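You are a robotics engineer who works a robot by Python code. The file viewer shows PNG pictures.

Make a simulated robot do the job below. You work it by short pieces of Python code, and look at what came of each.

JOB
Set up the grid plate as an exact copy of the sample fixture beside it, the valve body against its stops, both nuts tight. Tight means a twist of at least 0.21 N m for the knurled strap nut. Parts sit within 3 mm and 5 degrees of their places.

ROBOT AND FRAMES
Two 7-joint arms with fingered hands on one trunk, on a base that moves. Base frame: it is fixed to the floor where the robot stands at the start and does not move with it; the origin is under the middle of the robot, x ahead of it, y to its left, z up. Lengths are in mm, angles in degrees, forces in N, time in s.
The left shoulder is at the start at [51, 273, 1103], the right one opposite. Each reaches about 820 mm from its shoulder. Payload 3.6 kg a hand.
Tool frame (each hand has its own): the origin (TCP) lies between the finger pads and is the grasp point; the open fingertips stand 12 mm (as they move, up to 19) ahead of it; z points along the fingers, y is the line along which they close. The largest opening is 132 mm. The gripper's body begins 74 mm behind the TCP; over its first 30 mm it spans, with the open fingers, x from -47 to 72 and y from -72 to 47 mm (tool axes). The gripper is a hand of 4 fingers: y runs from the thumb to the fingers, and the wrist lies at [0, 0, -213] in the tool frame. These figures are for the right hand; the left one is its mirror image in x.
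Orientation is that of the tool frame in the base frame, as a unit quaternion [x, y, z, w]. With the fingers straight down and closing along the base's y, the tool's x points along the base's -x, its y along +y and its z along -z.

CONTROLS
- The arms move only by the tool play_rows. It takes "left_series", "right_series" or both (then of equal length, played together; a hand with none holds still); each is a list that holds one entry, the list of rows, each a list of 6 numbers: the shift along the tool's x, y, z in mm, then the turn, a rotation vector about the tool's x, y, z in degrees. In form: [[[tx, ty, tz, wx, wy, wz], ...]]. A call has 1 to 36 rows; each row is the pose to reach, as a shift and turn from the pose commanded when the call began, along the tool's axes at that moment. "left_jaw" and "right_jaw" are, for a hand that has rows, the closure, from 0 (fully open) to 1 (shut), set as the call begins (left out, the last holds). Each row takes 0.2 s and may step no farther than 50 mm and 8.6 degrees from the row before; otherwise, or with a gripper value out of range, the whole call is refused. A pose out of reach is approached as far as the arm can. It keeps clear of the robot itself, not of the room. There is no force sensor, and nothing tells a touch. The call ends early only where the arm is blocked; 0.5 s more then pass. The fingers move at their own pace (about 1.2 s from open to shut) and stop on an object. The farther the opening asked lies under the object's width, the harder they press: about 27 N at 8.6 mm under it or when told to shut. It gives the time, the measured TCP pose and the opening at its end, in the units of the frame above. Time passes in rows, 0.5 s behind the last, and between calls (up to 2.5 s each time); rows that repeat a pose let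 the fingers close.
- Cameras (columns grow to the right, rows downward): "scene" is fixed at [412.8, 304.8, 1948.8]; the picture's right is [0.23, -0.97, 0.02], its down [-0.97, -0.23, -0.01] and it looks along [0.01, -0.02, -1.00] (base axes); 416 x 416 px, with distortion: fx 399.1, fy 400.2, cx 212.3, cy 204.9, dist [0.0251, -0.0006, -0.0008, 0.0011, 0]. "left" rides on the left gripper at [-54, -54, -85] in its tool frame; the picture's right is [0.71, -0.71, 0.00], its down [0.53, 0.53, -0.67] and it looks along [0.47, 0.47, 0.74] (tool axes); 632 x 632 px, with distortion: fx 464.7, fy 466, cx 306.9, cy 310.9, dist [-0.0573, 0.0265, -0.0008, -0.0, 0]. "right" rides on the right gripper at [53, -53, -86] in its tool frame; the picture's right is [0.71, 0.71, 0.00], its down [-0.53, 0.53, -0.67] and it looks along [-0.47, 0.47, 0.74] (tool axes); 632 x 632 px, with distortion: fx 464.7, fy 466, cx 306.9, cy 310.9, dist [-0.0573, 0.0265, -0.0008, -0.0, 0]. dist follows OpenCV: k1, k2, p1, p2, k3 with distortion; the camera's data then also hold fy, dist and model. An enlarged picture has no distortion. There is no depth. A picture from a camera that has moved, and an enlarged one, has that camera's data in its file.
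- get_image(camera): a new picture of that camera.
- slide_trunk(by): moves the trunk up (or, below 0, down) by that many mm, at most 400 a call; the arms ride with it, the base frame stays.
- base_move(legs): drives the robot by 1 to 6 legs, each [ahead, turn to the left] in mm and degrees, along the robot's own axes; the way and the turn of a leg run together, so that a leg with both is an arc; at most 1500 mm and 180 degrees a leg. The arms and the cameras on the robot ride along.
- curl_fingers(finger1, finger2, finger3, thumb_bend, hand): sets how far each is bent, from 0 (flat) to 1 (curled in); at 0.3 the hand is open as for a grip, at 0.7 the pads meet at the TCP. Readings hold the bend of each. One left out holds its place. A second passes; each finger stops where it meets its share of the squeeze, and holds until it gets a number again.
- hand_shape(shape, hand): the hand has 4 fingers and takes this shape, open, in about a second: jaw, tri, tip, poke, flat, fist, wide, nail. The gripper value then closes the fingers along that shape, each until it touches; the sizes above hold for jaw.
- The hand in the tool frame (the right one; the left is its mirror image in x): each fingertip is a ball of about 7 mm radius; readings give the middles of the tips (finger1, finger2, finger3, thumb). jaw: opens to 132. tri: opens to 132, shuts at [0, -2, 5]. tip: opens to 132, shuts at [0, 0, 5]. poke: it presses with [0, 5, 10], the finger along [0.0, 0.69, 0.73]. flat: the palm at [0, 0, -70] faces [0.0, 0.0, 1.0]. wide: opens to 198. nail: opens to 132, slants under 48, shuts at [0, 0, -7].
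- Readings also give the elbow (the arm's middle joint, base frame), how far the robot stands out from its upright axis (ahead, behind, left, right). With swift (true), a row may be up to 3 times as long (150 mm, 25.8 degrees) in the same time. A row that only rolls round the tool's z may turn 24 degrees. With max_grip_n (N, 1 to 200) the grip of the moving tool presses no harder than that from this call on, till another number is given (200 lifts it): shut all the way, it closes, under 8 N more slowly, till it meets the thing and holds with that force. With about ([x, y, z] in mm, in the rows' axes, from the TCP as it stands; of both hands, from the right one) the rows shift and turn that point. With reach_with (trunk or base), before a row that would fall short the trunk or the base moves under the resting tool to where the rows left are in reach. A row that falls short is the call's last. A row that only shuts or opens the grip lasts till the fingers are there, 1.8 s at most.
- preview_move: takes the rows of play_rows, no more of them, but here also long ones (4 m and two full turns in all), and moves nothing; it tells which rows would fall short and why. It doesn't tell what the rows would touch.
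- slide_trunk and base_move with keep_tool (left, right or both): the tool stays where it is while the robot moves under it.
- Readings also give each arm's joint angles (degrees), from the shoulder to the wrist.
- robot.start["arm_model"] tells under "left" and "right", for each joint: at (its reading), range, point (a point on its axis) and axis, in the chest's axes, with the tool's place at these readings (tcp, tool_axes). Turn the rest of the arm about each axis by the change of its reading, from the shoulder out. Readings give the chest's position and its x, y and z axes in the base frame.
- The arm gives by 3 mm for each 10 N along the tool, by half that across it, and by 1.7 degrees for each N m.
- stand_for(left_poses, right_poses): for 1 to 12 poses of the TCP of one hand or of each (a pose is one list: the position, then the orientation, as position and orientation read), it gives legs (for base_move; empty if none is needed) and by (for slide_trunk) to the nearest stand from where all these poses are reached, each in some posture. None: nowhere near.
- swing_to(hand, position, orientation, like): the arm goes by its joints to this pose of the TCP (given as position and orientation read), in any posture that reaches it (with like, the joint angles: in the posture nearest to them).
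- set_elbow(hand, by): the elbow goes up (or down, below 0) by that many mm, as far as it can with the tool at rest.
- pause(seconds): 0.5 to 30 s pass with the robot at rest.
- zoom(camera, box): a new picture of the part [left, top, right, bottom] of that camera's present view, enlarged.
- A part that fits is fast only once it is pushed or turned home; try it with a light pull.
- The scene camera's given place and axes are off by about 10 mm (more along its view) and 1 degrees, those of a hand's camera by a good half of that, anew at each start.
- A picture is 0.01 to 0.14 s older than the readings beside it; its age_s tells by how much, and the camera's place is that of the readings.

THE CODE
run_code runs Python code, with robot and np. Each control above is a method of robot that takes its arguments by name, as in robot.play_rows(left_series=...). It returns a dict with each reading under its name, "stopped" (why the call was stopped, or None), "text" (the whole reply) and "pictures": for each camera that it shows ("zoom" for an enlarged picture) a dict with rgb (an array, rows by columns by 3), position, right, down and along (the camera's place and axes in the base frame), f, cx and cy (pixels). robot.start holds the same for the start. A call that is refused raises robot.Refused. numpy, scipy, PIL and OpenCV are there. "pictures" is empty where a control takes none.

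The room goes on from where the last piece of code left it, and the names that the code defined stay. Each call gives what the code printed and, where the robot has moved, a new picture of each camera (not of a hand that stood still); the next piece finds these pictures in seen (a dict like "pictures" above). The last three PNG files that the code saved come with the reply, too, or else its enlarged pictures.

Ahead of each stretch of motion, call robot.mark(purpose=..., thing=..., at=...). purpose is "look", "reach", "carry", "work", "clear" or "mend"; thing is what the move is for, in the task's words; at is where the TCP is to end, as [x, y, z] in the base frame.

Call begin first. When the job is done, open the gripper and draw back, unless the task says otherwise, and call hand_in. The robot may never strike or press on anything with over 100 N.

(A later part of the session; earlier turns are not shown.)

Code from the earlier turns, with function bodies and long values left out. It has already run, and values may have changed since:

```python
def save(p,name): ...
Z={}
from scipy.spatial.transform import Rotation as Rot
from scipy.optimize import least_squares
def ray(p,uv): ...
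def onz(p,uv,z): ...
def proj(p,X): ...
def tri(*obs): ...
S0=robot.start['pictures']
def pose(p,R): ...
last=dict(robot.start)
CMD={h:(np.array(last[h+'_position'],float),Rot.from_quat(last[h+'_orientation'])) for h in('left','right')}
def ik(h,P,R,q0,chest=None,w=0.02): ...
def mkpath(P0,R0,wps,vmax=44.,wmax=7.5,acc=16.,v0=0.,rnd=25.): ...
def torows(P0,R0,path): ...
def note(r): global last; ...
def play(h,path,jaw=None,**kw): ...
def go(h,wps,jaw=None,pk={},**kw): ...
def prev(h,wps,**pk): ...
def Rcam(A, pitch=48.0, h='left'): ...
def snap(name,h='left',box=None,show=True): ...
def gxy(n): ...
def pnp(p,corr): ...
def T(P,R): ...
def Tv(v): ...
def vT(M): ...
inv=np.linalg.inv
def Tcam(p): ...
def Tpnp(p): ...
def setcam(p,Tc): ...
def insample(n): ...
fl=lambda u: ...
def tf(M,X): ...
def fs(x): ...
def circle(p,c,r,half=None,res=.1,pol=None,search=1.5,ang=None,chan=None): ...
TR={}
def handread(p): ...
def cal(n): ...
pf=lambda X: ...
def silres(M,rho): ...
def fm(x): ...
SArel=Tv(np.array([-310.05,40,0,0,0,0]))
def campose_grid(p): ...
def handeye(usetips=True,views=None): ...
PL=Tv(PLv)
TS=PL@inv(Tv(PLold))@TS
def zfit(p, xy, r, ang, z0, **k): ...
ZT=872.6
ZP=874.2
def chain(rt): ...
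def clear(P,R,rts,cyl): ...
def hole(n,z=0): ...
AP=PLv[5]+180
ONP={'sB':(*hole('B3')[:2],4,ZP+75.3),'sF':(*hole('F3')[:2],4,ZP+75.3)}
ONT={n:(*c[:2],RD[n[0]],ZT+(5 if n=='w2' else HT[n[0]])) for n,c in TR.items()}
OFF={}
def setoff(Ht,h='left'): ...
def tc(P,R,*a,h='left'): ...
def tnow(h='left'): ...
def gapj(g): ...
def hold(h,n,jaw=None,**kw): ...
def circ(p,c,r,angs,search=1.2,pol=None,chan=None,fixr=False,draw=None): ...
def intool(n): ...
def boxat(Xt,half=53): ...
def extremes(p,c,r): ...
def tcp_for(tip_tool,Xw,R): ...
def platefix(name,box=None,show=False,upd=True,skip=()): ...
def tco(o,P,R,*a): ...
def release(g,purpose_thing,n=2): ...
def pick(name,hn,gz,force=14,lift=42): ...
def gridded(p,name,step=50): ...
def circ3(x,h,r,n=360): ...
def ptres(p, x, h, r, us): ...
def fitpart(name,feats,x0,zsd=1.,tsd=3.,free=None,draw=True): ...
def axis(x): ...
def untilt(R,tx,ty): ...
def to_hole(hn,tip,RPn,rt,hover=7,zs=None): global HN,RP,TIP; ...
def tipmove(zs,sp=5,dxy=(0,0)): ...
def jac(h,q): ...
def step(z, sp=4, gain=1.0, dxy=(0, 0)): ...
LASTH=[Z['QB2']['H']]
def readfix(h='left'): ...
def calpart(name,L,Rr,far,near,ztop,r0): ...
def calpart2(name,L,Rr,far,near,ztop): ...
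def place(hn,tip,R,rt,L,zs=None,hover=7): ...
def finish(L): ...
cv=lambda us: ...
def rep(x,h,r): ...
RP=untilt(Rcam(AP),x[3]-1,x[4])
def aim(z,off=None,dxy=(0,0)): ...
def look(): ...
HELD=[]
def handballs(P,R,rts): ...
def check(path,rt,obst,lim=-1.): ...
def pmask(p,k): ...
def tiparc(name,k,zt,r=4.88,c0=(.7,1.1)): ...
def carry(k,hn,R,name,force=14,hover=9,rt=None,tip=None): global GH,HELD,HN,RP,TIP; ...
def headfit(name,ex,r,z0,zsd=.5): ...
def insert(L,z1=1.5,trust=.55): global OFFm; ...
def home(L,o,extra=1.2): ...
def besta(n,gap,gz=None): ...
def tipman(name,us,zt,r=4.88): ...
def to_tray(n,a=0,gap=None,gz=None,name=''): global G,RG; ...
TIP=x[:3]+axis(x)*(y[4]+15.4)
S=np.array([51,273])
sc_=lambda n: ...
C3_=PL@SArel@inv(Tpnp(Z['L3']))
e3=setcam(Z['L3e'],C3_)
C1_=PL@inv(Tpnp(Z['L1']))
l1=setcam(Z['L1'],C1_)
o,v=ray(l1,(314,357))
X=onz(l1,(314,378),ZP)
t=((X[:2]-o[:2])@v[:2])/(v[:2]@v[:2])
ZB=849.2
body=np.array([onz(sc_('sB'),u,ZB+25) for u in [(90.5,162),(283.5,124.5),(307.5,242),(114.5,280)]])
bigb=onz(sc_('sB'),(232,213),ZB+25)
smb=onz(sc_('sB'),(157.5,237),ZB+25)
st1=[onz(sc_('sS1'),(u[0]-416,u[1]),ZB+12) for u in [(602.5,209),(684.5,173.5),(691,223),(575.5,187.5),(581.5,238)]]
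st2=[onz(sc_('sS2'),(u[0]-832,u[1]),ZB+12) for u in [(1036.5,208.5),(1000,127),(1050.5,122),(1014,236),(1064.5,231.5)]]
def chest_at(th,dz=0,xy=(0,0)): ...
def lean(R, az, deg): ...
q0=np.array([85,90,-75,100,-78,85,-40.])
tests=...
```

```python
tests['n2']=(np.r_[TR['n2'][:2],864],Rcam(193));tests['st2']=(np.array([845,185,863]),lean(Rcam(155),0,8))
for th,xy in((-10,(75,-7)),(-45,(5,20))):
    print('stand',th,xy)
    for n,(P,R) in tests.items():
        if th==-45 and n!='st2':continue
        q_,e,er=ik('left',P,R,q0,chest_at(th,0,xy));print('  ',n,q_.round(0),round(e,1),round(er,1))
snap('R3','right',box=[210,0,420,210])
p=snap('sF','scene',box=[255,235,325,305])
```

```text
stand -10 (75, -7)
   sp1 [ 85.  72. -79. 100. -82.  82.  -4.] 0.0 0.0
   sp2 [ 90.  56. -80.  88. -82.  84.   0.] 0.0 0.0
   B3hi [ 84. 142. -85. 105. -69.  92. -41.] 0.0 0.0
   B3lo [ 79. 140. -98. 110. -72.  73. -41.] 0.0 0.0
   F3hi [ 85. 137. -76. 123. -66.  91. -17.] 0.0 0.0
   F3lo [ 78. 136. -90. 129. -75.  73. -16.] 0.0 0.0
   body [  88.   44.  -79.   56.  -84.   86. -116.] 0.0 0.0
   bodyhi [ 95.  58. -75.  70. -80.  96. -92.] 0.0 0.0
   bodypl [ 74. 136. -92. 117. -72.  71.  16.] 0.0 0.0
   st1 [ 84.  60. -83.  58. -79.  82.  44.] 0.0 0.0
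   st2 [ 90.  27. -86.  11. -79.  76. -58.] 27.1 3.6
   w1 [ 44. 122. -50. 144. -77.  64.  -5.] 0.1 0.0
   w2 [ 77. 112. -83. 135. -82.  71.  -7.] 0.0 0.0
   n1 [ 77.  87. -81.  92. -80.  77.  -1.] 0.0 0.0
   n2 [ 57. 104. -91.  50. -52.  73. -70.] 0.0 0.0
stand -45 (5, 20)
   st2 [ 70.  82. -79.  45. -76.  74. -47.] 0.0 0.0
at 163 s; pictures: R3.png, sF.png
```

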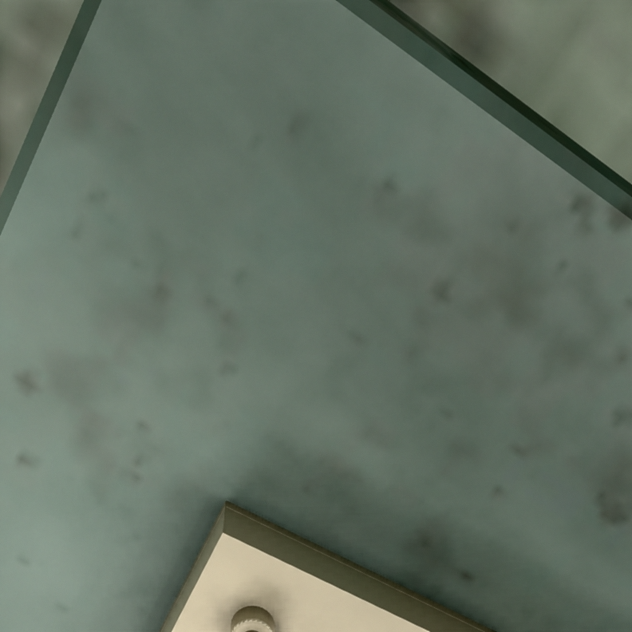

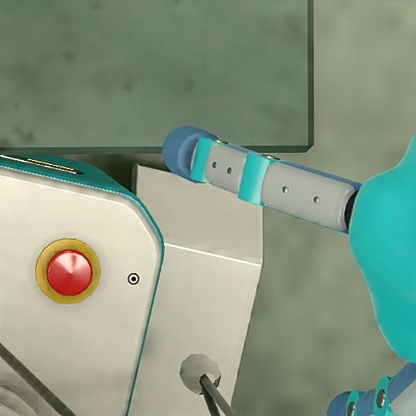

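```python
release(30,'green knob in G1',n=3)
Pn,Rn=tnow();go('left',[tc(np.r_[Pn[:2],985],Rn)])
def basemove(legs,h='left'):
    b0=last['robot x, y, heading'];Hb=readfix()
    r=note(robot.base_move(legs=legs));b1=r['robot x, y, heading'];print(r['stopped'],r['time'],b0,'->',b1)
    Tb=lambda b:Tv(np.array([b[0],b[1],0,0,0,b[2]],float));D=Tb(b1)@inv(Tb(b0))
    for hh in CMD:
        M=D@T(*CMD[hh]);CMD[hh]=(M[:3,3],Rot.from_matrix(M[:3,:3]))
    H=readfix();print('ride error',vT(inv(D@Hb)@H));setoff(H);return r
robot.mark(purpose='reach',thing='stand nearer to the springs, valve body and straps',at=[472.,391.,985.])
r=basemove([[80,-8]]);print(r['text'])
```

```text
left t 164.9 stopped None P [333.  447.3 898.6] meas-cmd [-0.52  0.55  2.11] rot [ 0.    0.1  -0.06] gap 29.6 q [65.8, 108.2, -67.7, 125.6, -78.4, 75.6, -4.3]
left t 166.4 stopped None P [334.4 446.7 984.2] meas-cmd [ 0.88 -0.05 -0.64] rot [ 0.    0.1  -0.06] gap 29.6 q [72.9, 110.2, -59.2, 121.6, -68.9, 89.4, -6.4]
None 168.0 [-0.4, 1.1, 0.2] -> [79.3, 1.3, -8.2]
ride error [ 2.12  3.09  0.98  0.01 -0.02 -0.31]
offset [-4.34  1.   -1.4 ] [0.02 0.09 0.25]
time: 168.0
left_position: [470.2, 394.4, 982.7]
left_orientation: [-0.376, 0.927, 0.0, 0.001]
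left_finger_gap: 29.6
left_shape: jaw
left_bend: [0.61, 0.61, 0.61, 0.61]
left_fingertips: [[-21.1, 0.5, 5.0], [-0.1, 20.1, 5.1], [21.9, -0.2, 5.6], [-0.5, -21.7, 5.3]]
left_joint angles: [72.9, 110.2, -59.2, 121.7, -68.9, 89.4, -6.4]
left_elbow: [229.0, 556.5, 1188.3]
right_position: [433.6, -11.2, 1172.0]
right_orientation: [0.07, 0.998, -0.001, -0.001]
right_finger_gap: 131.9
right_shape: jaw
right_bend: [0.3, 0.3, 0.3, 0.3]
right_fingertips: [[71.7, -0.6, 5.0], [-0.5, 72.4, 4.5], [-71.7, -0.6, 5.0], [0.4, -72.9, 5.9]]
right_joint angles: [121.2, 20.5, -52.8, 72.7, 112.7, -114.9, -1.1]
right_elbow: [362.8, -258.3, 1255.1]
trunk travel left (down, up): [-353.0, 323.0]
robot x, y, heading: [79.3, 1.3, -8.2]
stands out: [438.0, 260.0, 649.0, 344.0]
chest position: [91.5, -3.9, 1076.2]
chest axes: [[0.9883, -0.1398, -0.0615], [0.14, 0.9901, 0.0001], [0.0608, -0.0087, 0.9981]]
at 168 s; pictures: scene, right, left
```

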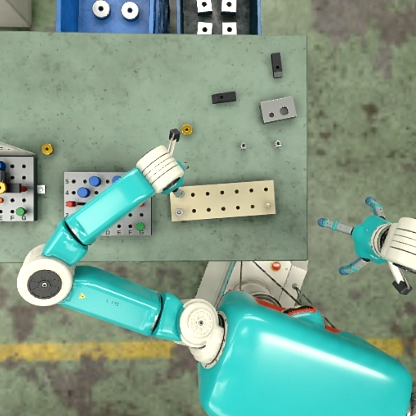

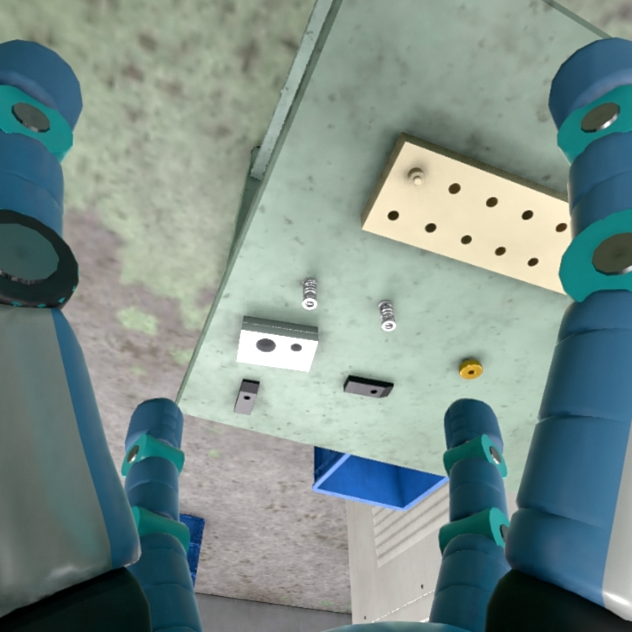

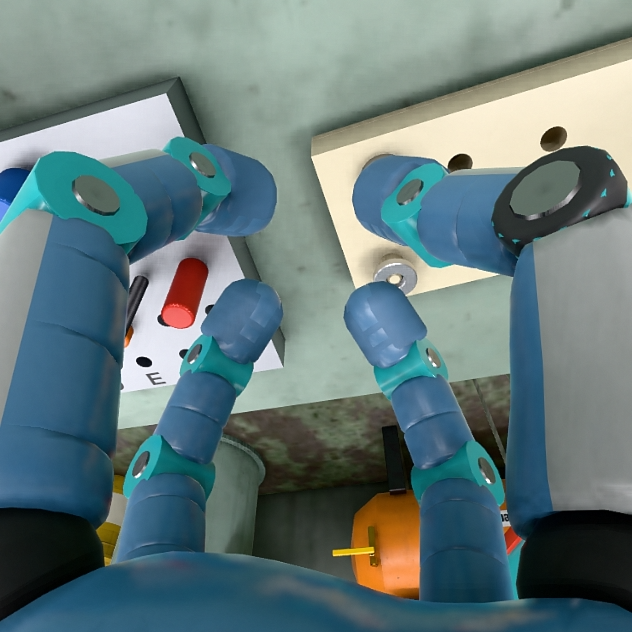

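```python
p=snap('L5',show=False);q=cal(p)
for n in('r1','g2'):print(n,circ(q,np.r_[TR[n][:2],ZT],5.5,[(0,358)] if n=='g2' else[(-60,60)],search=3.5),TR[n][:2])
pr=snap('R5','right',show=False)
cor={'r2':(393,215),'b3':(431,228),'k1':(466,239),'g2':(500,251),'r1':(533,262),'o2':(454,188),'g3':(492,202),'b2':(527,215)}
X=np.array([np.r_[TR[n][:2],ZT] for n in cor]);U=np.array(list(cor.values()),float);TR0=Tcam(pr)
for it in range(2):
    s=least_squares(lambda x:np.r_[((proj(setcam(pr,TR0@Tv(x)),X)-U)/(.6 if it==0 else .1)).ravel(),x[:3]/7,x[3:]/.7],np.zeros(6));CR=TR0@Tv(s.x)
    U=np.array([proj(setcam(pr,CR),circ(setcam(pr,CR),x_,5.5,[(0,358)],search=2.5)[0])[0] for x_ in X])
print(s.x,np.abs(s.fun).max())
snap('R5a','right',box=[290,250,410,370]);snap('R5b','right',box=[225,305,345,425])
```

```text
r1 (array([458.1 , 293.26, 872.6 ]), 5.362, 0.033) [457.92 292.22]
g2 (array([469.84, 254.21, 872.6 ]), 1.265, 0.0) [469.84 254.21]
[-2.5  -6.32 -0.73 -0.66 -0.25 -0.01] 1.6982996447700316
at 168 s; pictures: R5a.png, R5b.png
```

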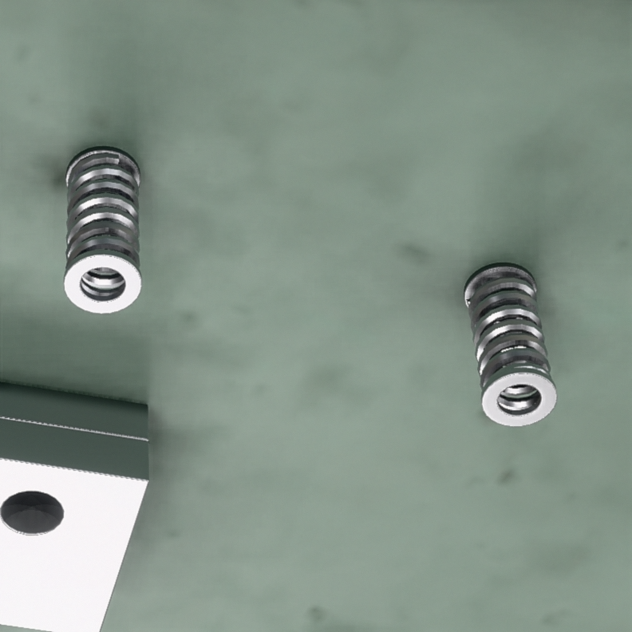

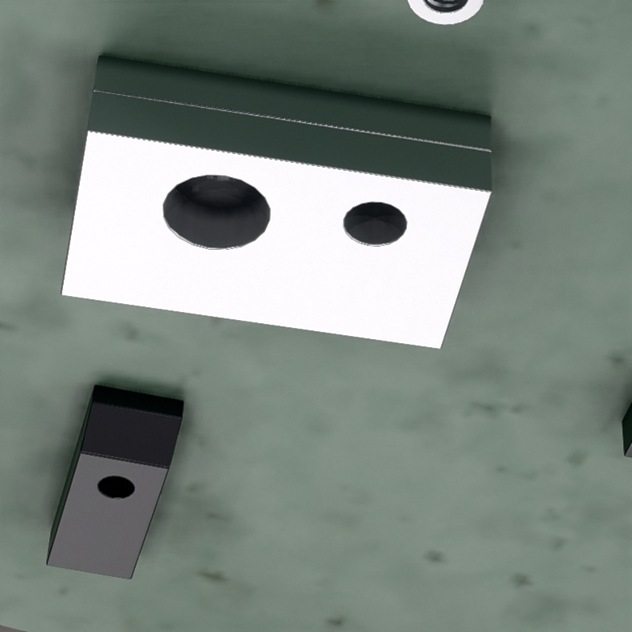

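```python
ra,rb_=setcam(Z['R5a'],CR),setcam(Z['R5b'],CR)
for n,a,b in[('sp1',(105.5,198),(519.5,399)),('sp2',(311.5,186),(103,283))]:
    X,e=tri((sc_('sSp'),a),(ra,b));print(n,X,e,circ(ra,X,7.5,[(0,358)]),circ(ra,X,4.5,[(0,358)]))
    TR[n]=X
for a,b in[((307.5,242),(87.5,131)),((114.5,280),(491,191)),((90.5,162),(440,348)),((283.5,124.5),(62,294))]:print('body',*tri((sc_('sB'),a),(rb_,b)))
for top,bot in(((87.5,131),(99,54)),((491,191),(491,116))):
    X=onz(rb_,top,875);o,v=ray(rb_,bot);t=((X[:2]-o[:2])@v[:2])/(v[:2]@v[:2]);print('body height',875-(o+t*v)[2])
print('strap2 hole',*tri((sc_('sS2'),(1036.5-832,208.5)),(rb_,(116,487))))
for n,u in(('sp1',(499,263)),('sp2',(104,145))):
    o,v=ray(ra,u);X=TR[n][:2]-7.5*v[:2]/np.linalg.norm(v[:2]);t=((X-o[:2])@v[:2])/(v[:2]@v[:2]);print(n,'base',o+t*v)
```

```text
sp1 [605.3  226.51 886.28] [0.3, 0.3] (array([605.12, 226.52, 886.28]), 7.861, 0.049) (array([605.17, 226.58, 886.28]), 4.555, 0.053)
sp2 [632.21 136.56 886.02] [0.5, 0.5] (array([631.96, 136.8 , 886.02]), 7.857, 0.056) (array([631.97, 136.81, 886.02]), 4.582, 0.053)
body [718.61 103.25 875.88] [0.5, 0.5]
body [680.82 185.81 875.62] [0.5, 0.5]
body [730.73 208.84 876.18] [0.6, 0.6]
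body [768.44 126.36 876.08] [0.7, 0.7]
body height 24.734711868089107
body height 23.993997680551047
strap2 hole [839.11 183.43 863.61] [0.7, 0.7]
sp1 base [599.66 221.43 851.25]
sp2 base [625.77 132.64 850.46]
at 168 s; pictures: none, as the robot has not moved
```

```python
ZB=850.8;ZSP=886.2
TR['sp1']=np.array([605.15,226.55,ZSP]);TR['sp2']=np.array([632.0,136.8,ZSP])
ONT={'w1':ONT['w1'],'w2':ONT['w2'],'sp1':(*TR['sp1'][:2],8,ZSP),'sp2':(*TR['sp2'][:2],8,ZSP),'body':(725,156,53,876)}
G=np.r_[TR['sp1'][:2],ZSP-1.2];RG=Rcam(178)
robot.mark(purpose='reach',thing='first spring',at=[float(v) for v in G])
wp=[tc(G+[0,0,65],RG,None,30),tc(G+[0,0,22],RG,25)];prev('left',wp);go('left',wp)
H=readfix();setoff(H);print(H[:3,3]-G)
p=snap('s1h',box=boxat([0,0,22],60))
print(circ(cal(p),TR['sp1'],4.56,[(0,358)],search=2))
```

```text
9 rows; every row is in reach
left fingertips at the last pose, as now bent (base frame): [[621.0, 242.0, 902.0], [592.0, 243.0, 901.0], [591.0, 213.0, 902.0], [621.0, 211.0, 902.0]]
left t 170.3 stopped None P [606.7 227.7 906.8] meas-cmd [-2.79  2.15 -1.6 ] rot [0.13 0.13 0.42] gap 29.6 q [78.4, 66.0, -64.9, 97.8, -86.5, 92.1, 9.7]
offset [-2.52  2.13 -1.88] [0.17 0.07 0.43]
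[ 1.82  1.13 21.52]
(array([605.73, 225.81, 886.2 ]), 3.905, 0.442)
at 170 s; pictures: scene, left, s1h.png
```

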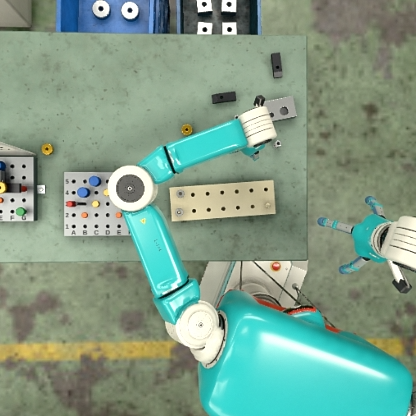

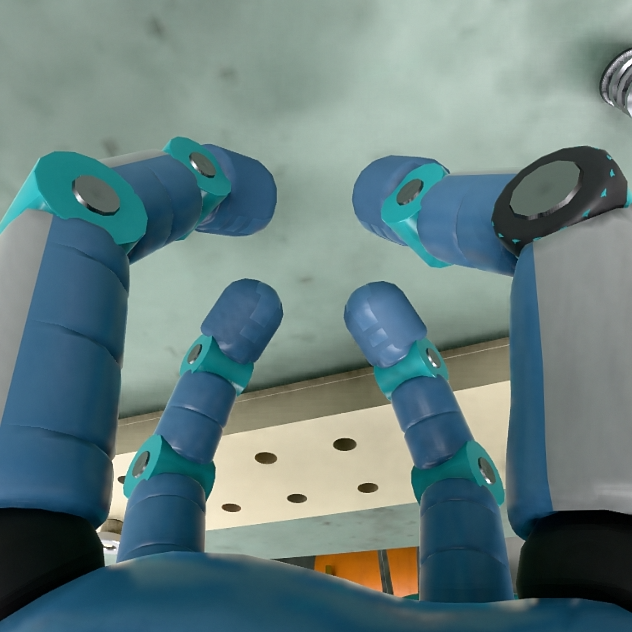

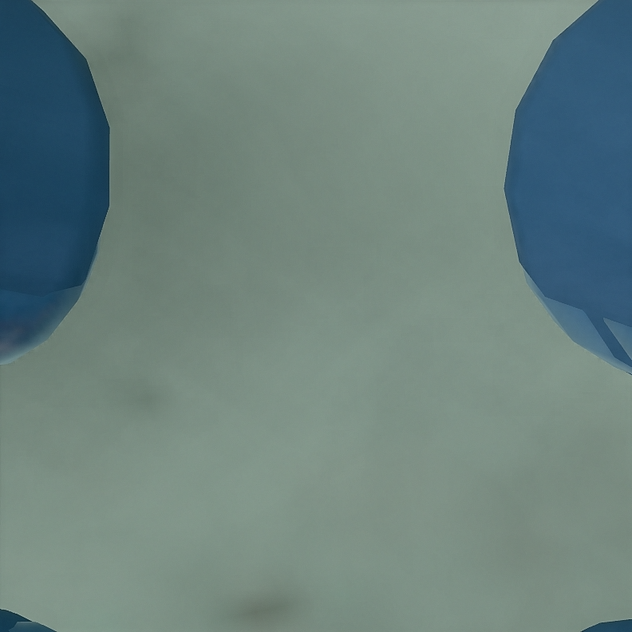

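```python
snap('sX','scene',box=[190,90,310,210]);snap('R6','right');snap('R6a','right',box=[280,220,480,420])
```

```text
at 170 s; pictures: sX.png, R6.png, R6a.png
```

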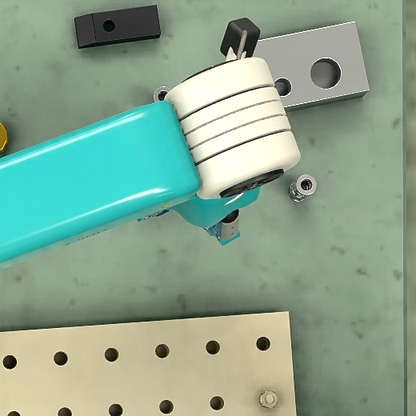

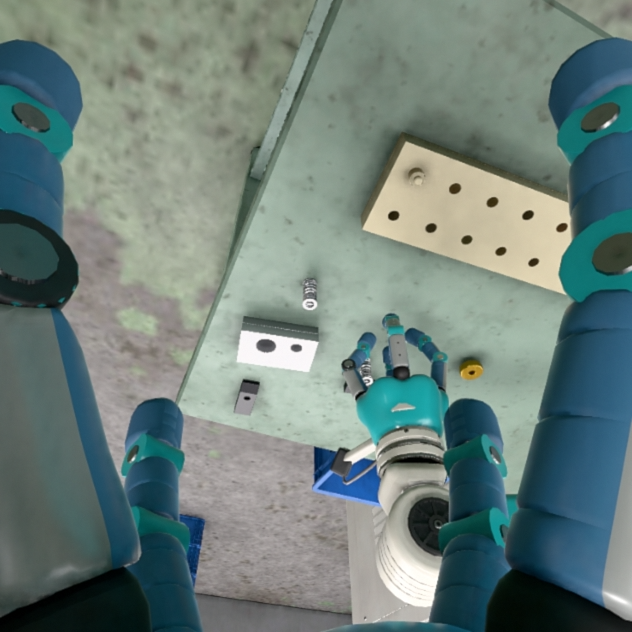

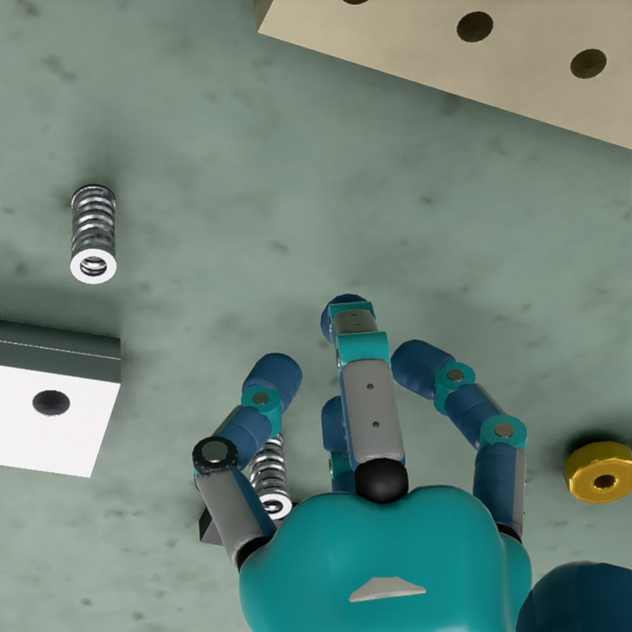

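```python
CR6=Tcam(Z['R6'])@inv(Tcam(Z['R5']))@CR
snap('R6b','right',box=[325,330,425,430]);snap('sX2','scene',box=[205,82,275,152])
X,e=tri((sc_('sX'),(162,94)),(setcam(Z['R6a'],CR),(274,507)));print(X,e,onz(setcam(Z['R6a'],CR),(274,507),ZSP),onz(sc_('sX'),(162,94),ZSP))
print('spring2',onz(setcam(Z['R6a'],CR),(93.5,265.5),ZSP),onz(sc_('sX'),(305.5,184.5),ZSP),TR['sp2'])
print('strap hole',onz(sc_('sX'),(109,25),863),'bore',onz(sc_('sX'),(326,73),876))
```

```text
[674.9  260.35 900.95] [4.0, 4.0] [691.81 272.36 886.2 ] [675.03 261.91 886.2 ]
spring2 [631.84 137.11 886.2 ] [632.49 137.01 886.2 ] [632.  136.8 886.2]
strap hole [724.13 314.22 863.  ] bore [723.91 139.37 876.  ]
at 170 s; pictures: R6b.png, sX2.png
```

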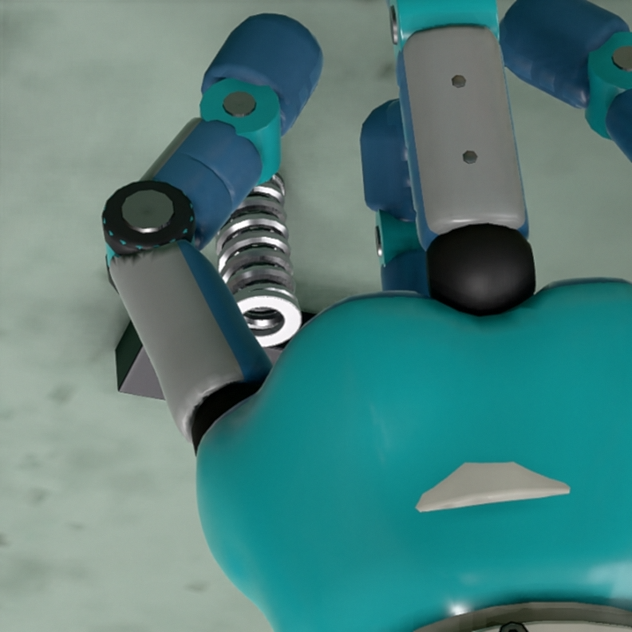

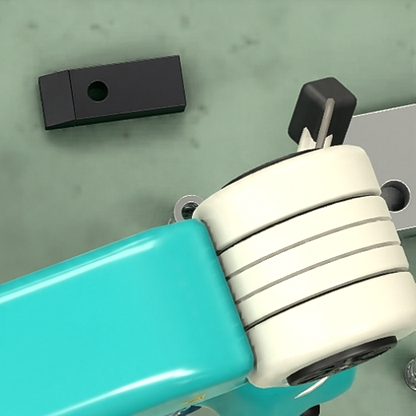

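```python
note(robot.pause(seconds=2))
snap('R7b','right',box=[325,330,425,430]);snap('sX3','scene',box=[205,82,275,152])
```

```text
at 172 s; pictures: scene, R7b.png, sX3.png
```

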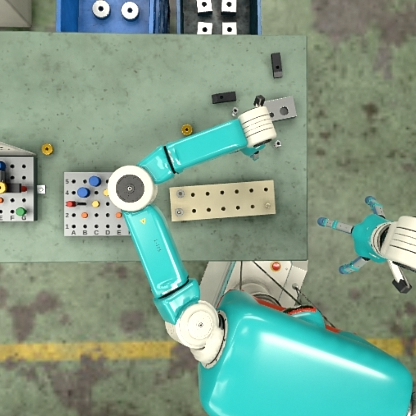

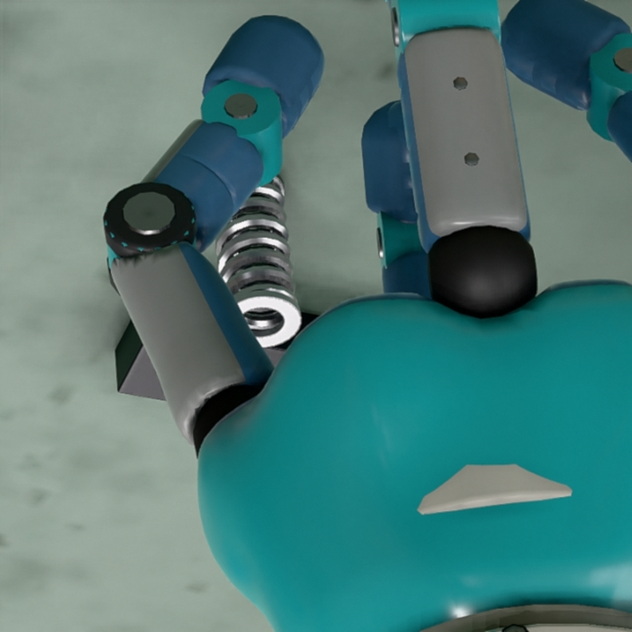

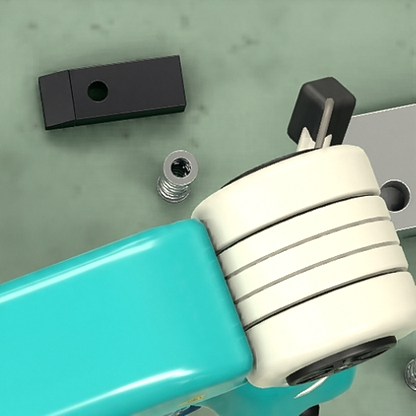

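```python
X,e=tri((sc_('sX3'),(181,166)),(setcam(Z['R7b'],CR),(265,320.5)));print(X,e)
c=circ(sc_('sX3'),onz(sc_('sX3'),(181,166),ZSP),7.85,[(-70,110)],search=1.5);print(c,circ(sc_('sX3'),c[0],4.56,[(0,358)]))
TR['sp1']=onz(sc_('sX3'),(181,166),ZSP);ONT.pop('sp1');ONT['strap1']=(729,300,35,863)
G=np.r_[TR['sp1'][:2],ZSP-1.2];RG=Rcam(178)
robot.mark(purpose='reach',thing='first spring, at its new place',at=[float(v) for v in G])
Pn,_=tnow()
wp=[tc((Pn+G)/2+[0,0,28],RG,None,40),tc(G+[0,0,24],RG,25)];path=mkpath(*CMD['left'],wp);check(path,21.3,ONT);play('left',path)
H=readfix();setoff(H);print(H[:3,3]-G)
p=snap('s1h',box=boxat([0,0,22],60))
```

```text
[691.54 270.29 887.48] [1.1, 1.1]
(array([692.42, 269.99, 886.2 ]), 7.774, 0.048) (array([692.24, 269.83, 886.2 ]), 4.474, 0.066)
clearance [52.3, 50.2, 46.6, 35.7, 32.3] (32.3, 'strap1')
left t 173.9 stopped None P [690.8 269.7 910.7] meas-cmd [-4.54  2.18 -0.18] rot [-0.13  0.2   0.35] gap 29.6 q [80.9, 59.5, -65.9, 71.4, -88.4, 93.5, -10.3]
offset [-3.91  2.54 -0.65] [-0.07  0.18  0.29]
[-1.39  0.41 25.23]
at 174 s; pictures: scene, left, s1h.png
```

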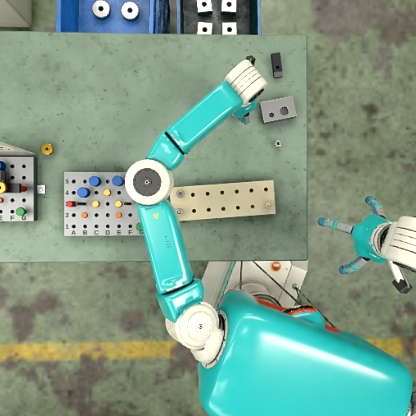

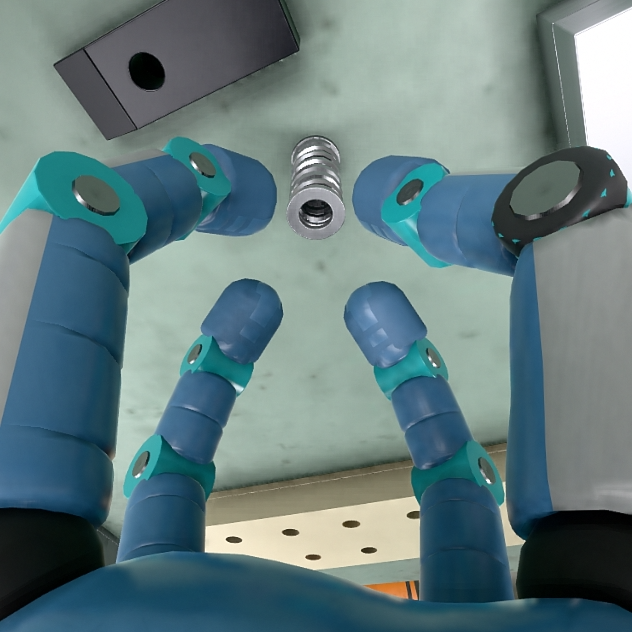

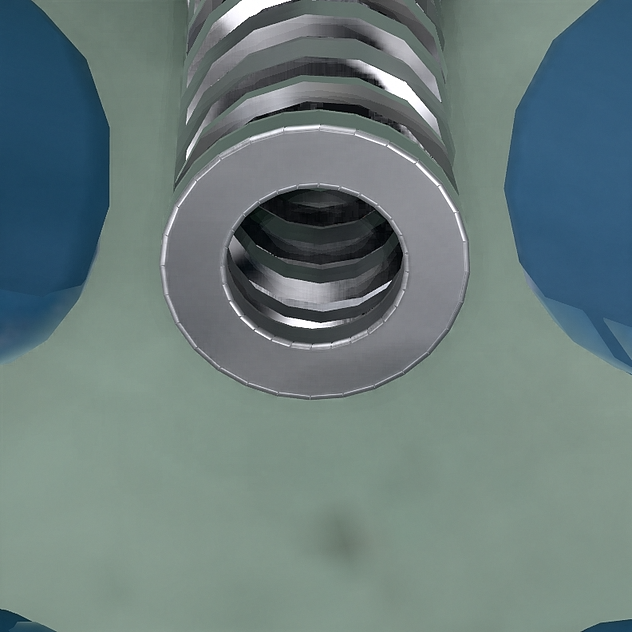

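```python
q=cal('s1h');c,r_,e=circ(q,TR['sp1'],7.9,[(AP-30+90,AP+150+30)],search=2);print(c,r_,e,TR['sp1'])
s=least_squares(lambda x:extremes(q,[x[0],x[1],ZSP-.2],x[2])[:3]-[160,470,399.5],[*TR['sp1'][:2],7.9]);print(s.x)
G[:2]=s.x[:2];OFF['left']=(np.array([-3.5,2.3,-1.0]),OFF['left'][1])
go('left',[tc(G+[0,0,12],RG,14,0),tc(G,RG,9)])
H=readfix();print(H[:3,3]-G)
BS=boxat([0,0,15],82);snap('s1a',box=BS)
```

```text
[693.05 270.   886.2 ] 7.731 0.019 [692.82 269.65 886.2 ]
[692.85 269.98   7.86]
left t 174.9 stopped None P [693.8 270.5 885.4] meas-cmd [-2.55  2.82 -0.6 ] rot [-0.26  0.35  0.21] gap 29.6 q [78.6, 58.7, -66.5, 71.1, -89.5, 91.0, -10.6]
[ 0.45  0.24 -0.21]
at 175 s; pictures: scene, left, s1a.png
```

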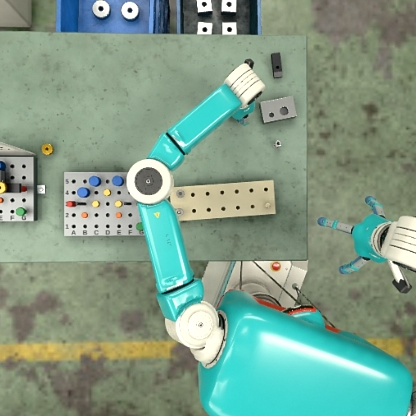

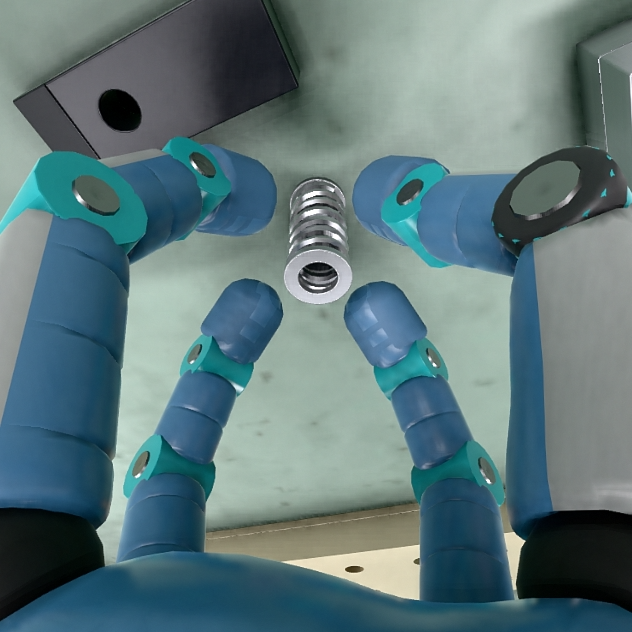

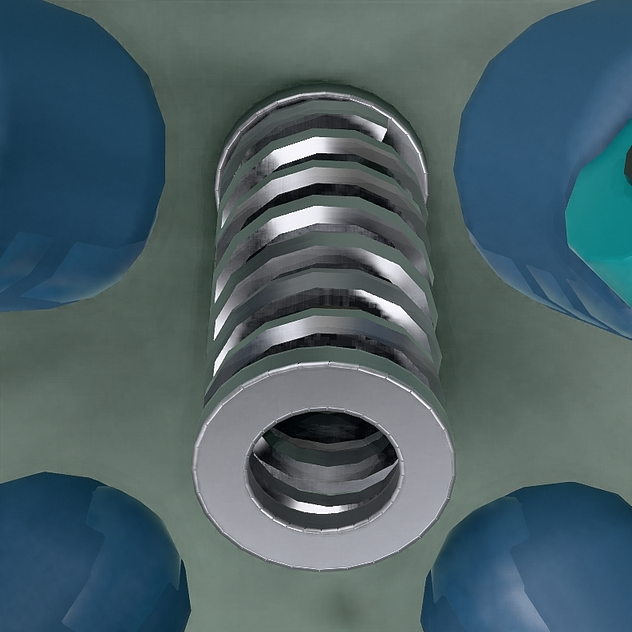

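```python
ZST=75.3
OFFP=(np.array([-3.3,2.3,-.8]),Rot.from_rotvec(np.radians([0,.2,.25])))
def carry_stud(hn,R,tip,name,held,rt,hover=8,obst=None,force=None,lift=14,n=2):
    global RP,TIP,HN,HELD
    HN=hn;RP=R;TIP=np.array(tip,float)
    if force:hold('left',n,jaw=1,max_grip_n=force)
    HELD=held
    Hv=tcp_for(TIP,hole(hn,ZST+hover),RP);Pn,Rn=tnow()
    robot.mark(purpose='carry',thing=name+' onto stud '+hn,at=[float(v) for v in Hv])
    wp=[tc(Pn+[0,0,lift],Rn,10,0),tc(np.r_[Pn[:2],Hv[2]-25],Rn,None,45),tco(OFFP,Hv+[0,0,12],RP,None,12),tco(OFFP,Hv,RP,12)]
    path=mkpath(*CMD['left'],wp);check(path,rt,obst or {**ONP,**ONT},lim=-2.5)
    t=robot.preview_move(left_series=[torows(*CMD['left'],path[:36])])['text'];assert 'every row' in t,t
    play('left',path);OFF['left']=OFFP;HELD=[]
    H=platefix('P'+hn)
    if H is None:H=handread(Z['P'+hn]);setoff(H)
    LASTH[0]=H;t=np.array(last['left_fingertips']);print('finger centre',(t[0,0]+t[2,0])/2,(t[1,1]+t[3,1])/2)
GH=H[2,3]-ZB
carry_stud('B3',Rcam(AP+90),[.3,.8,GH],'spring',[[0,0,z,8] for z in(6,13,20,27)],13,force=9)
snap('s1b',box=BS)
```

```text
left t 176.3 stopped None P [693.7 270.6 885.6] meas-cmd [-2.65  2.92 -0.4 ] rot [-0.32  0.2   0.21] gap 10.2 q [78.6, 58.7, -66.5, 71.1, -89.5, 90.9, -10.5]
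clearance [3.9, 5.8, 17.1, 41.9, 67.1, 83.2, 107.3, 134.8, 122.7, 100.2, 74.2, 57.1, 51.0, 40.8, 20.0, 15.8, 6.8] (3.9, 'strap1')
left t 180.3 stopped None P [356.6 605.1 988.6] meas-cmd [-3.82  1.76 -3.69] rot [-0.04  0.04  0.28] gap 10.3 q [68.0, 140.9, -78.9, 107.5, -62.9, 81.1, -42.0]
PB3 ['C2', 'D2', 'D3', 'E4', 'F2'] rms 0.51 vs read [ 0.22 -0.85 -0.25 -0.1  -0.05 -0.09] sd [0.1  0.17 0.1 ]
offset [-4.25  1.14 -2.57] [0.03 0.07 0.35]
finger centre 0.40000000000000036 -0.4500000000000002
at 180 s; pictures: scene, left, s1b.png
```

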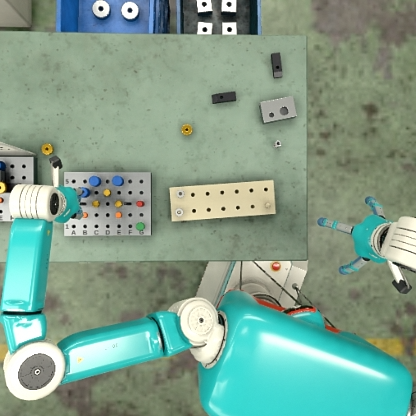

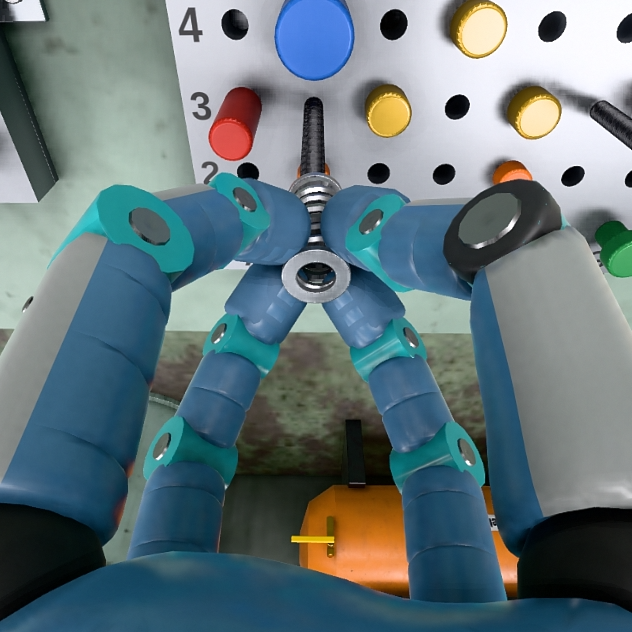

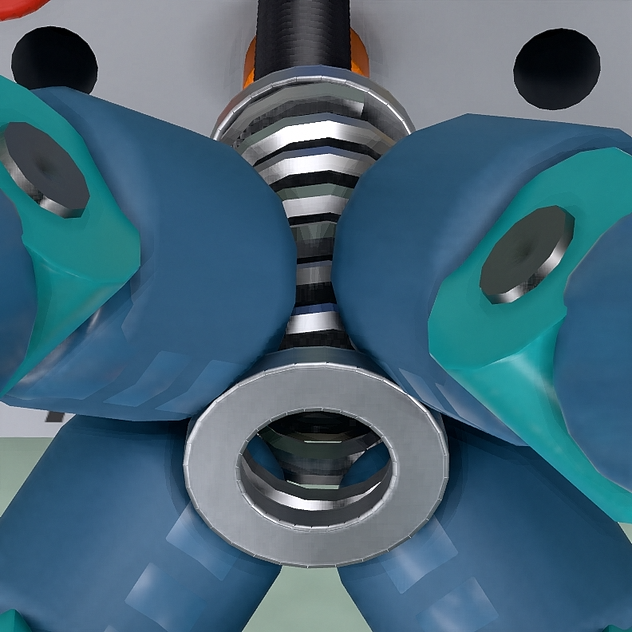

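```python
p=intool('s1a');tb=[(192,466),(456,466),(323,572),(330,361)];bb=[(322,83),(270,97),(375,97),(216,185),(428,185)]
s=least_squares(lambda y:np.r_[ptres(p,np.r_[y[:3],0,0],0,y[3],tb),ptres(p,np.r_[y[:3],0,0],y[4],y[3]+.05,bb),(y[2]+y[4]-GH)/.3],[0,0,-1,7.8,35]);print(s.x,s.fun);y=s.x;rs_,hs_=y[3:]
x=fitpart('s1b',[(0,rs_,[(183.5,465),(450,465),(317,568),(320,363)]),(hs_,rs_+.05,[(315,66),(265,79),(366,81),(232,103),(398,106),(210,137),(416,131)])],[0,0,y[2]-.2,0,0],zsd=.5)
TIP=x[:3]+axis(x)*hs_;print(TIP,'off stud top',tf(inv(PL),tf(LASTH[0],TIP))-gxy(HN)-[0,0,ZST],'axis',PL[:3,:3].T@LASTH[0][:3,:3]@axis(x))
```

```text
[ 0.69 -0.   -0.73  7.89 34.72] [-0.66  0.54  1.01  1.05  0.89 -0.29 -1.   -0.13 -1.34  0.  ]
s1b pose [ 0.11 -0.02 -1.18  0.95 -1.64] rms 0.72 sd [0.15 0.15 0.28 0.16 0.16]
[-0.88 -0.59 33.52] off stud top [1.06 0.71 6.7 ] axis [-0.01  0.03 -1.  ]
at 180 s; pictures: none, as the robot has not moved
```

```python
def tipat(z,R,dxy=(0,0),sp=6,rnd=0): return tc(tcp_for(TIP,hole(HN,z)+PL[:3,:3]@np.r_[dxy,0],R),R,sp,rnd)
def blend(w=.6):
    global OFF
    o=OFF['left'];OFF['left']=(o[0]*[w,w,1]+OFFP[0]*[1-w,1-w,0],o[1])
RP=untilt(Rcam(AP+90),.8,-1.4);blend(.7)
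go('left',[tipat(ZST+2,RP,sp=5),tipat(ZST-4,RP,sp=3.5)]);o=look()
if o[2]<ZST-2.5:
    go('left',[tipat(8,RP,-.5*o[:2],sp=18),tipat(.5,RP,-.5*o[:2],sp=6)]);o=look()
snap('s1c',box=BS)
```

```text
left t 181.6 stopped None P [354.3 605.1 980.4] meas-cmd [-5.8   0.77 -1.21] rot [-0.15  0.35  0.54] gap 10.5 q [67.2, 139.5, -79.9, 106.4, -62.6, 81.3, -42.5]
QB3 ['C2', 'D2', 'D3', 'F2'] rms 0.34 vs read [-0.76 -0.79 -0.37 -0.1  -0.06 -0.03] sd [0.12 0.17 0.15]
   tip off hole [ 0.06 -0.21 72.77] offset [-3.99  1.42 -1.11]
left t 183.3 stopped None P [355.5 605.4 911.7] meas-cmd [-4.7   1.01  0.89] rot [-0.15  0.35  0.54] gap 10.9 q [66.4, 136.4, -90.5, 109.9, -66.3, 68.8, -41.1]
QB3 ['A4', 'C4'] rms 0.03 vs read [ 0.2  -0.55  0.15 -0.01 -0.01 -0.05] sd [0.07 0.07 0.07]
   tip off hole [ 0.54 -0.54  2.28] offset [-4.34  0.89 -0.79]
at 183 s; pictures: scene, left, s1c.png
```

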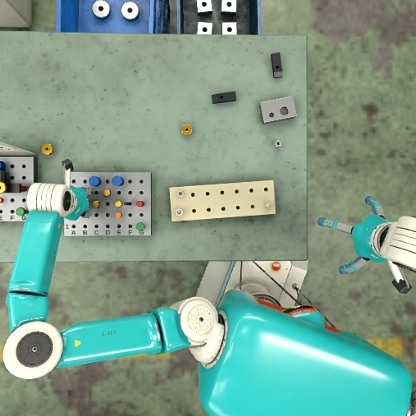

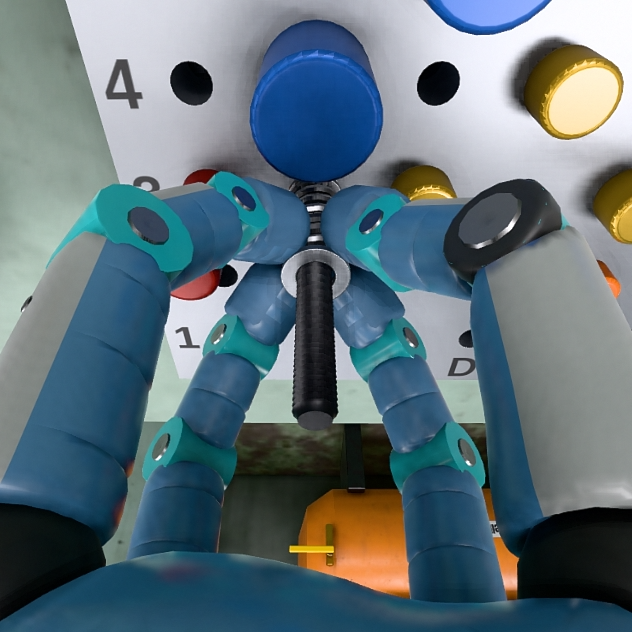

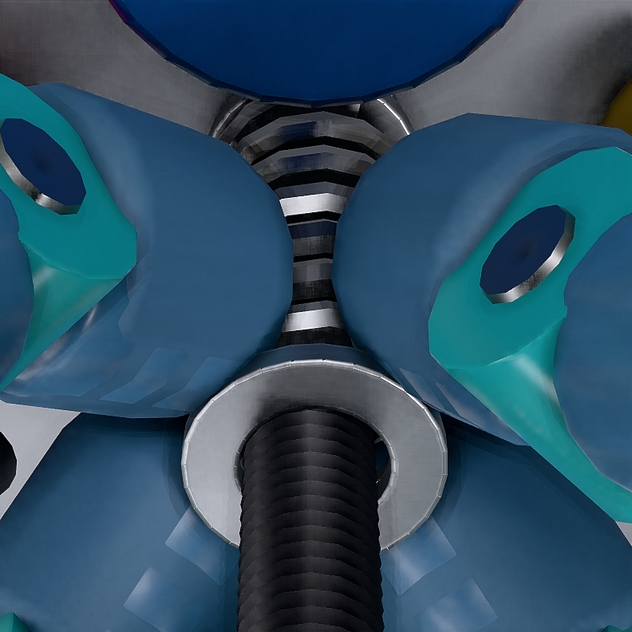

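```python
Pc,Rc=CMD['left'];go('left',[(Pc+[0,0,-2.2],Rc,4)])
OFFP=(np.array([-4.1,1.2,-1.0]),Rot.from_rotvec(np.radians([-.05,.2,.4])));OFFT=(np.array([-3.2,2.4,-1.0]),Rot.from_rotvec(np.radians([-.1,.2,.3])))
OFF['left']=(OFFP[0],OFF['left'][1])
release(25,'spring on stud B3',n=3)
def reach(Gn,Rn_,name,gap,up=24,zs=978,ob=None,via=None):
    global G,RG
    G=np.array(Gn,float);RG=Rn_;Pn,Rn=tnow()
    wp=[tc(np.r_[Pn[:2],max(zs,Pn[2]+10)],Rn,None,16)]+(via or [])+[tco(OFFT,np.r_[G[:2],G[2]+up+45],RG,None,35),tco(OFFT,G+[0,0,up],RG,26)]
    path=mkpath(*CMD['left'],wp);check(path,(gap or 25)/2+6.5,ob or {**ONP,**ONT})
    t=robot.preview_move(left_series=[torows(*CMD['left'],path[:36])])['text'];assert 'every row' in t,t
    robot.mark(purpose='reach',thing=name,at=[float(v) for v in G])
    if gap is None or abs(gap-last['left_finger_gap'])<3.2: play('left',path)
    else:
        play('left',path[:4]);play('left',path[4:],gapj(gap))
    H=readfix();setoff(H);print('hover off',H[:3,3]-G-[0,0,up])
ONT.pop('sp2')
reach(np.r_[TR['sp2'][:2],ZSP-1.2],Rcam(170),'second spring',None)
p=snap('s2h',box=boxat([0,0,24],60))
```

```text
left t 184.0 stopped None P [354.2 605.1 909.9] meas-cmd [-6.    0.71  1.29] rot [-0.05  0.41  0.54] gap 10.9 q [66.4, 136.3, -90.6, 109.9, -66.4, 68.5, -41.1]
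left t 185.6 stopped None P [354.  604.8 907.9] meas-cmd [-6.2   0.41 -0.71] rot [-0.15  0.35  0.54] gap 24.7 q [66.3, 136.2, -90.8, 110.0, -66.4, 68.3, -41.1]
clearance [0.8, 7.9, 5.9, 14.6, 15.3, 13.6, 24.2, 47.9, 77.8, 80.9, 90.3, 112.8, 109.7, 87.6, 72.6, 58.0, 37.7, 28.3] (0.8, 'B4')
left t 189.6 stopped None P [632.  134.3 907.6] meas-cmd [-3.2 -0.1 -2.4] rot [-0.07  0.09  0.32] gap 24.8 q [84.1, 50.2, -66.6, 85.9, -88.8, 93.9, 6.0]
offset [-3.43 -0.68 -2.82] [-0.08  0.07  0.32]
hover off [-0.23 -3.08 -1.82]
at 190 s; pictures: scene, left, s2h.png
```

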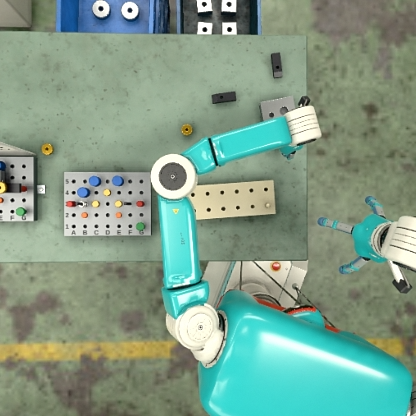

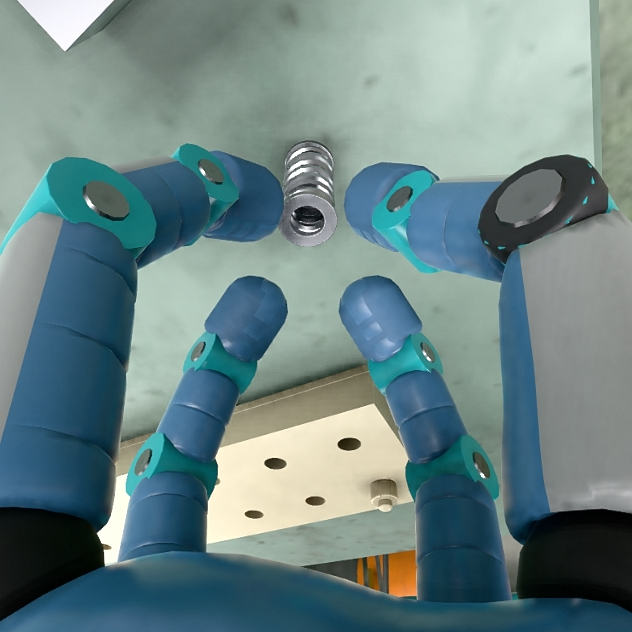

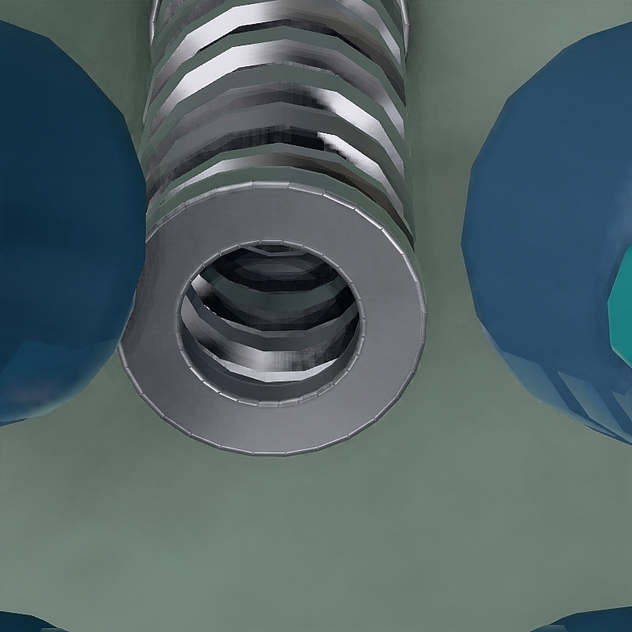

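```python
ONP['spB']=(*hole('B3')[:2],8,ZP+35.5)
q=cal('s2h');s=least_squares(lambda x:extremes(q,[x[0],x[1],ZSP-.2],7.87)[1:]-[427,456,180],TR['sp2'][:2]);print(s.x,s.fun,TR['sp2'])
G[:2]=s.x;OFF['left']=(OFF['left'][0]*.7+OFFT[0]*.3,OFF['left'][1])
go('left',[tc(G+[0,0,14],RG,14,0),tc(G,RG,9)])
H=readfix();print(H[:3,3]-G);snap('s2a',box=BS)
```

```text
[633.48 135.8 ] [ 0.   -0.14  0.12] [632.  136.8 886.2]
left t 190.8 stopped None P [633.4 136.1 884.9] meas-cmd [-3.44  0.55 -2.37] rot [-0.16 -0.08  0.49] gap 24.8 q [82.1, 49.8, -67.5, 85.8, -90.4, 91.8, 5.6]
[-0.26  1.06 -0.14]
at 191 s; pictures: scene, left, s2a.png
```

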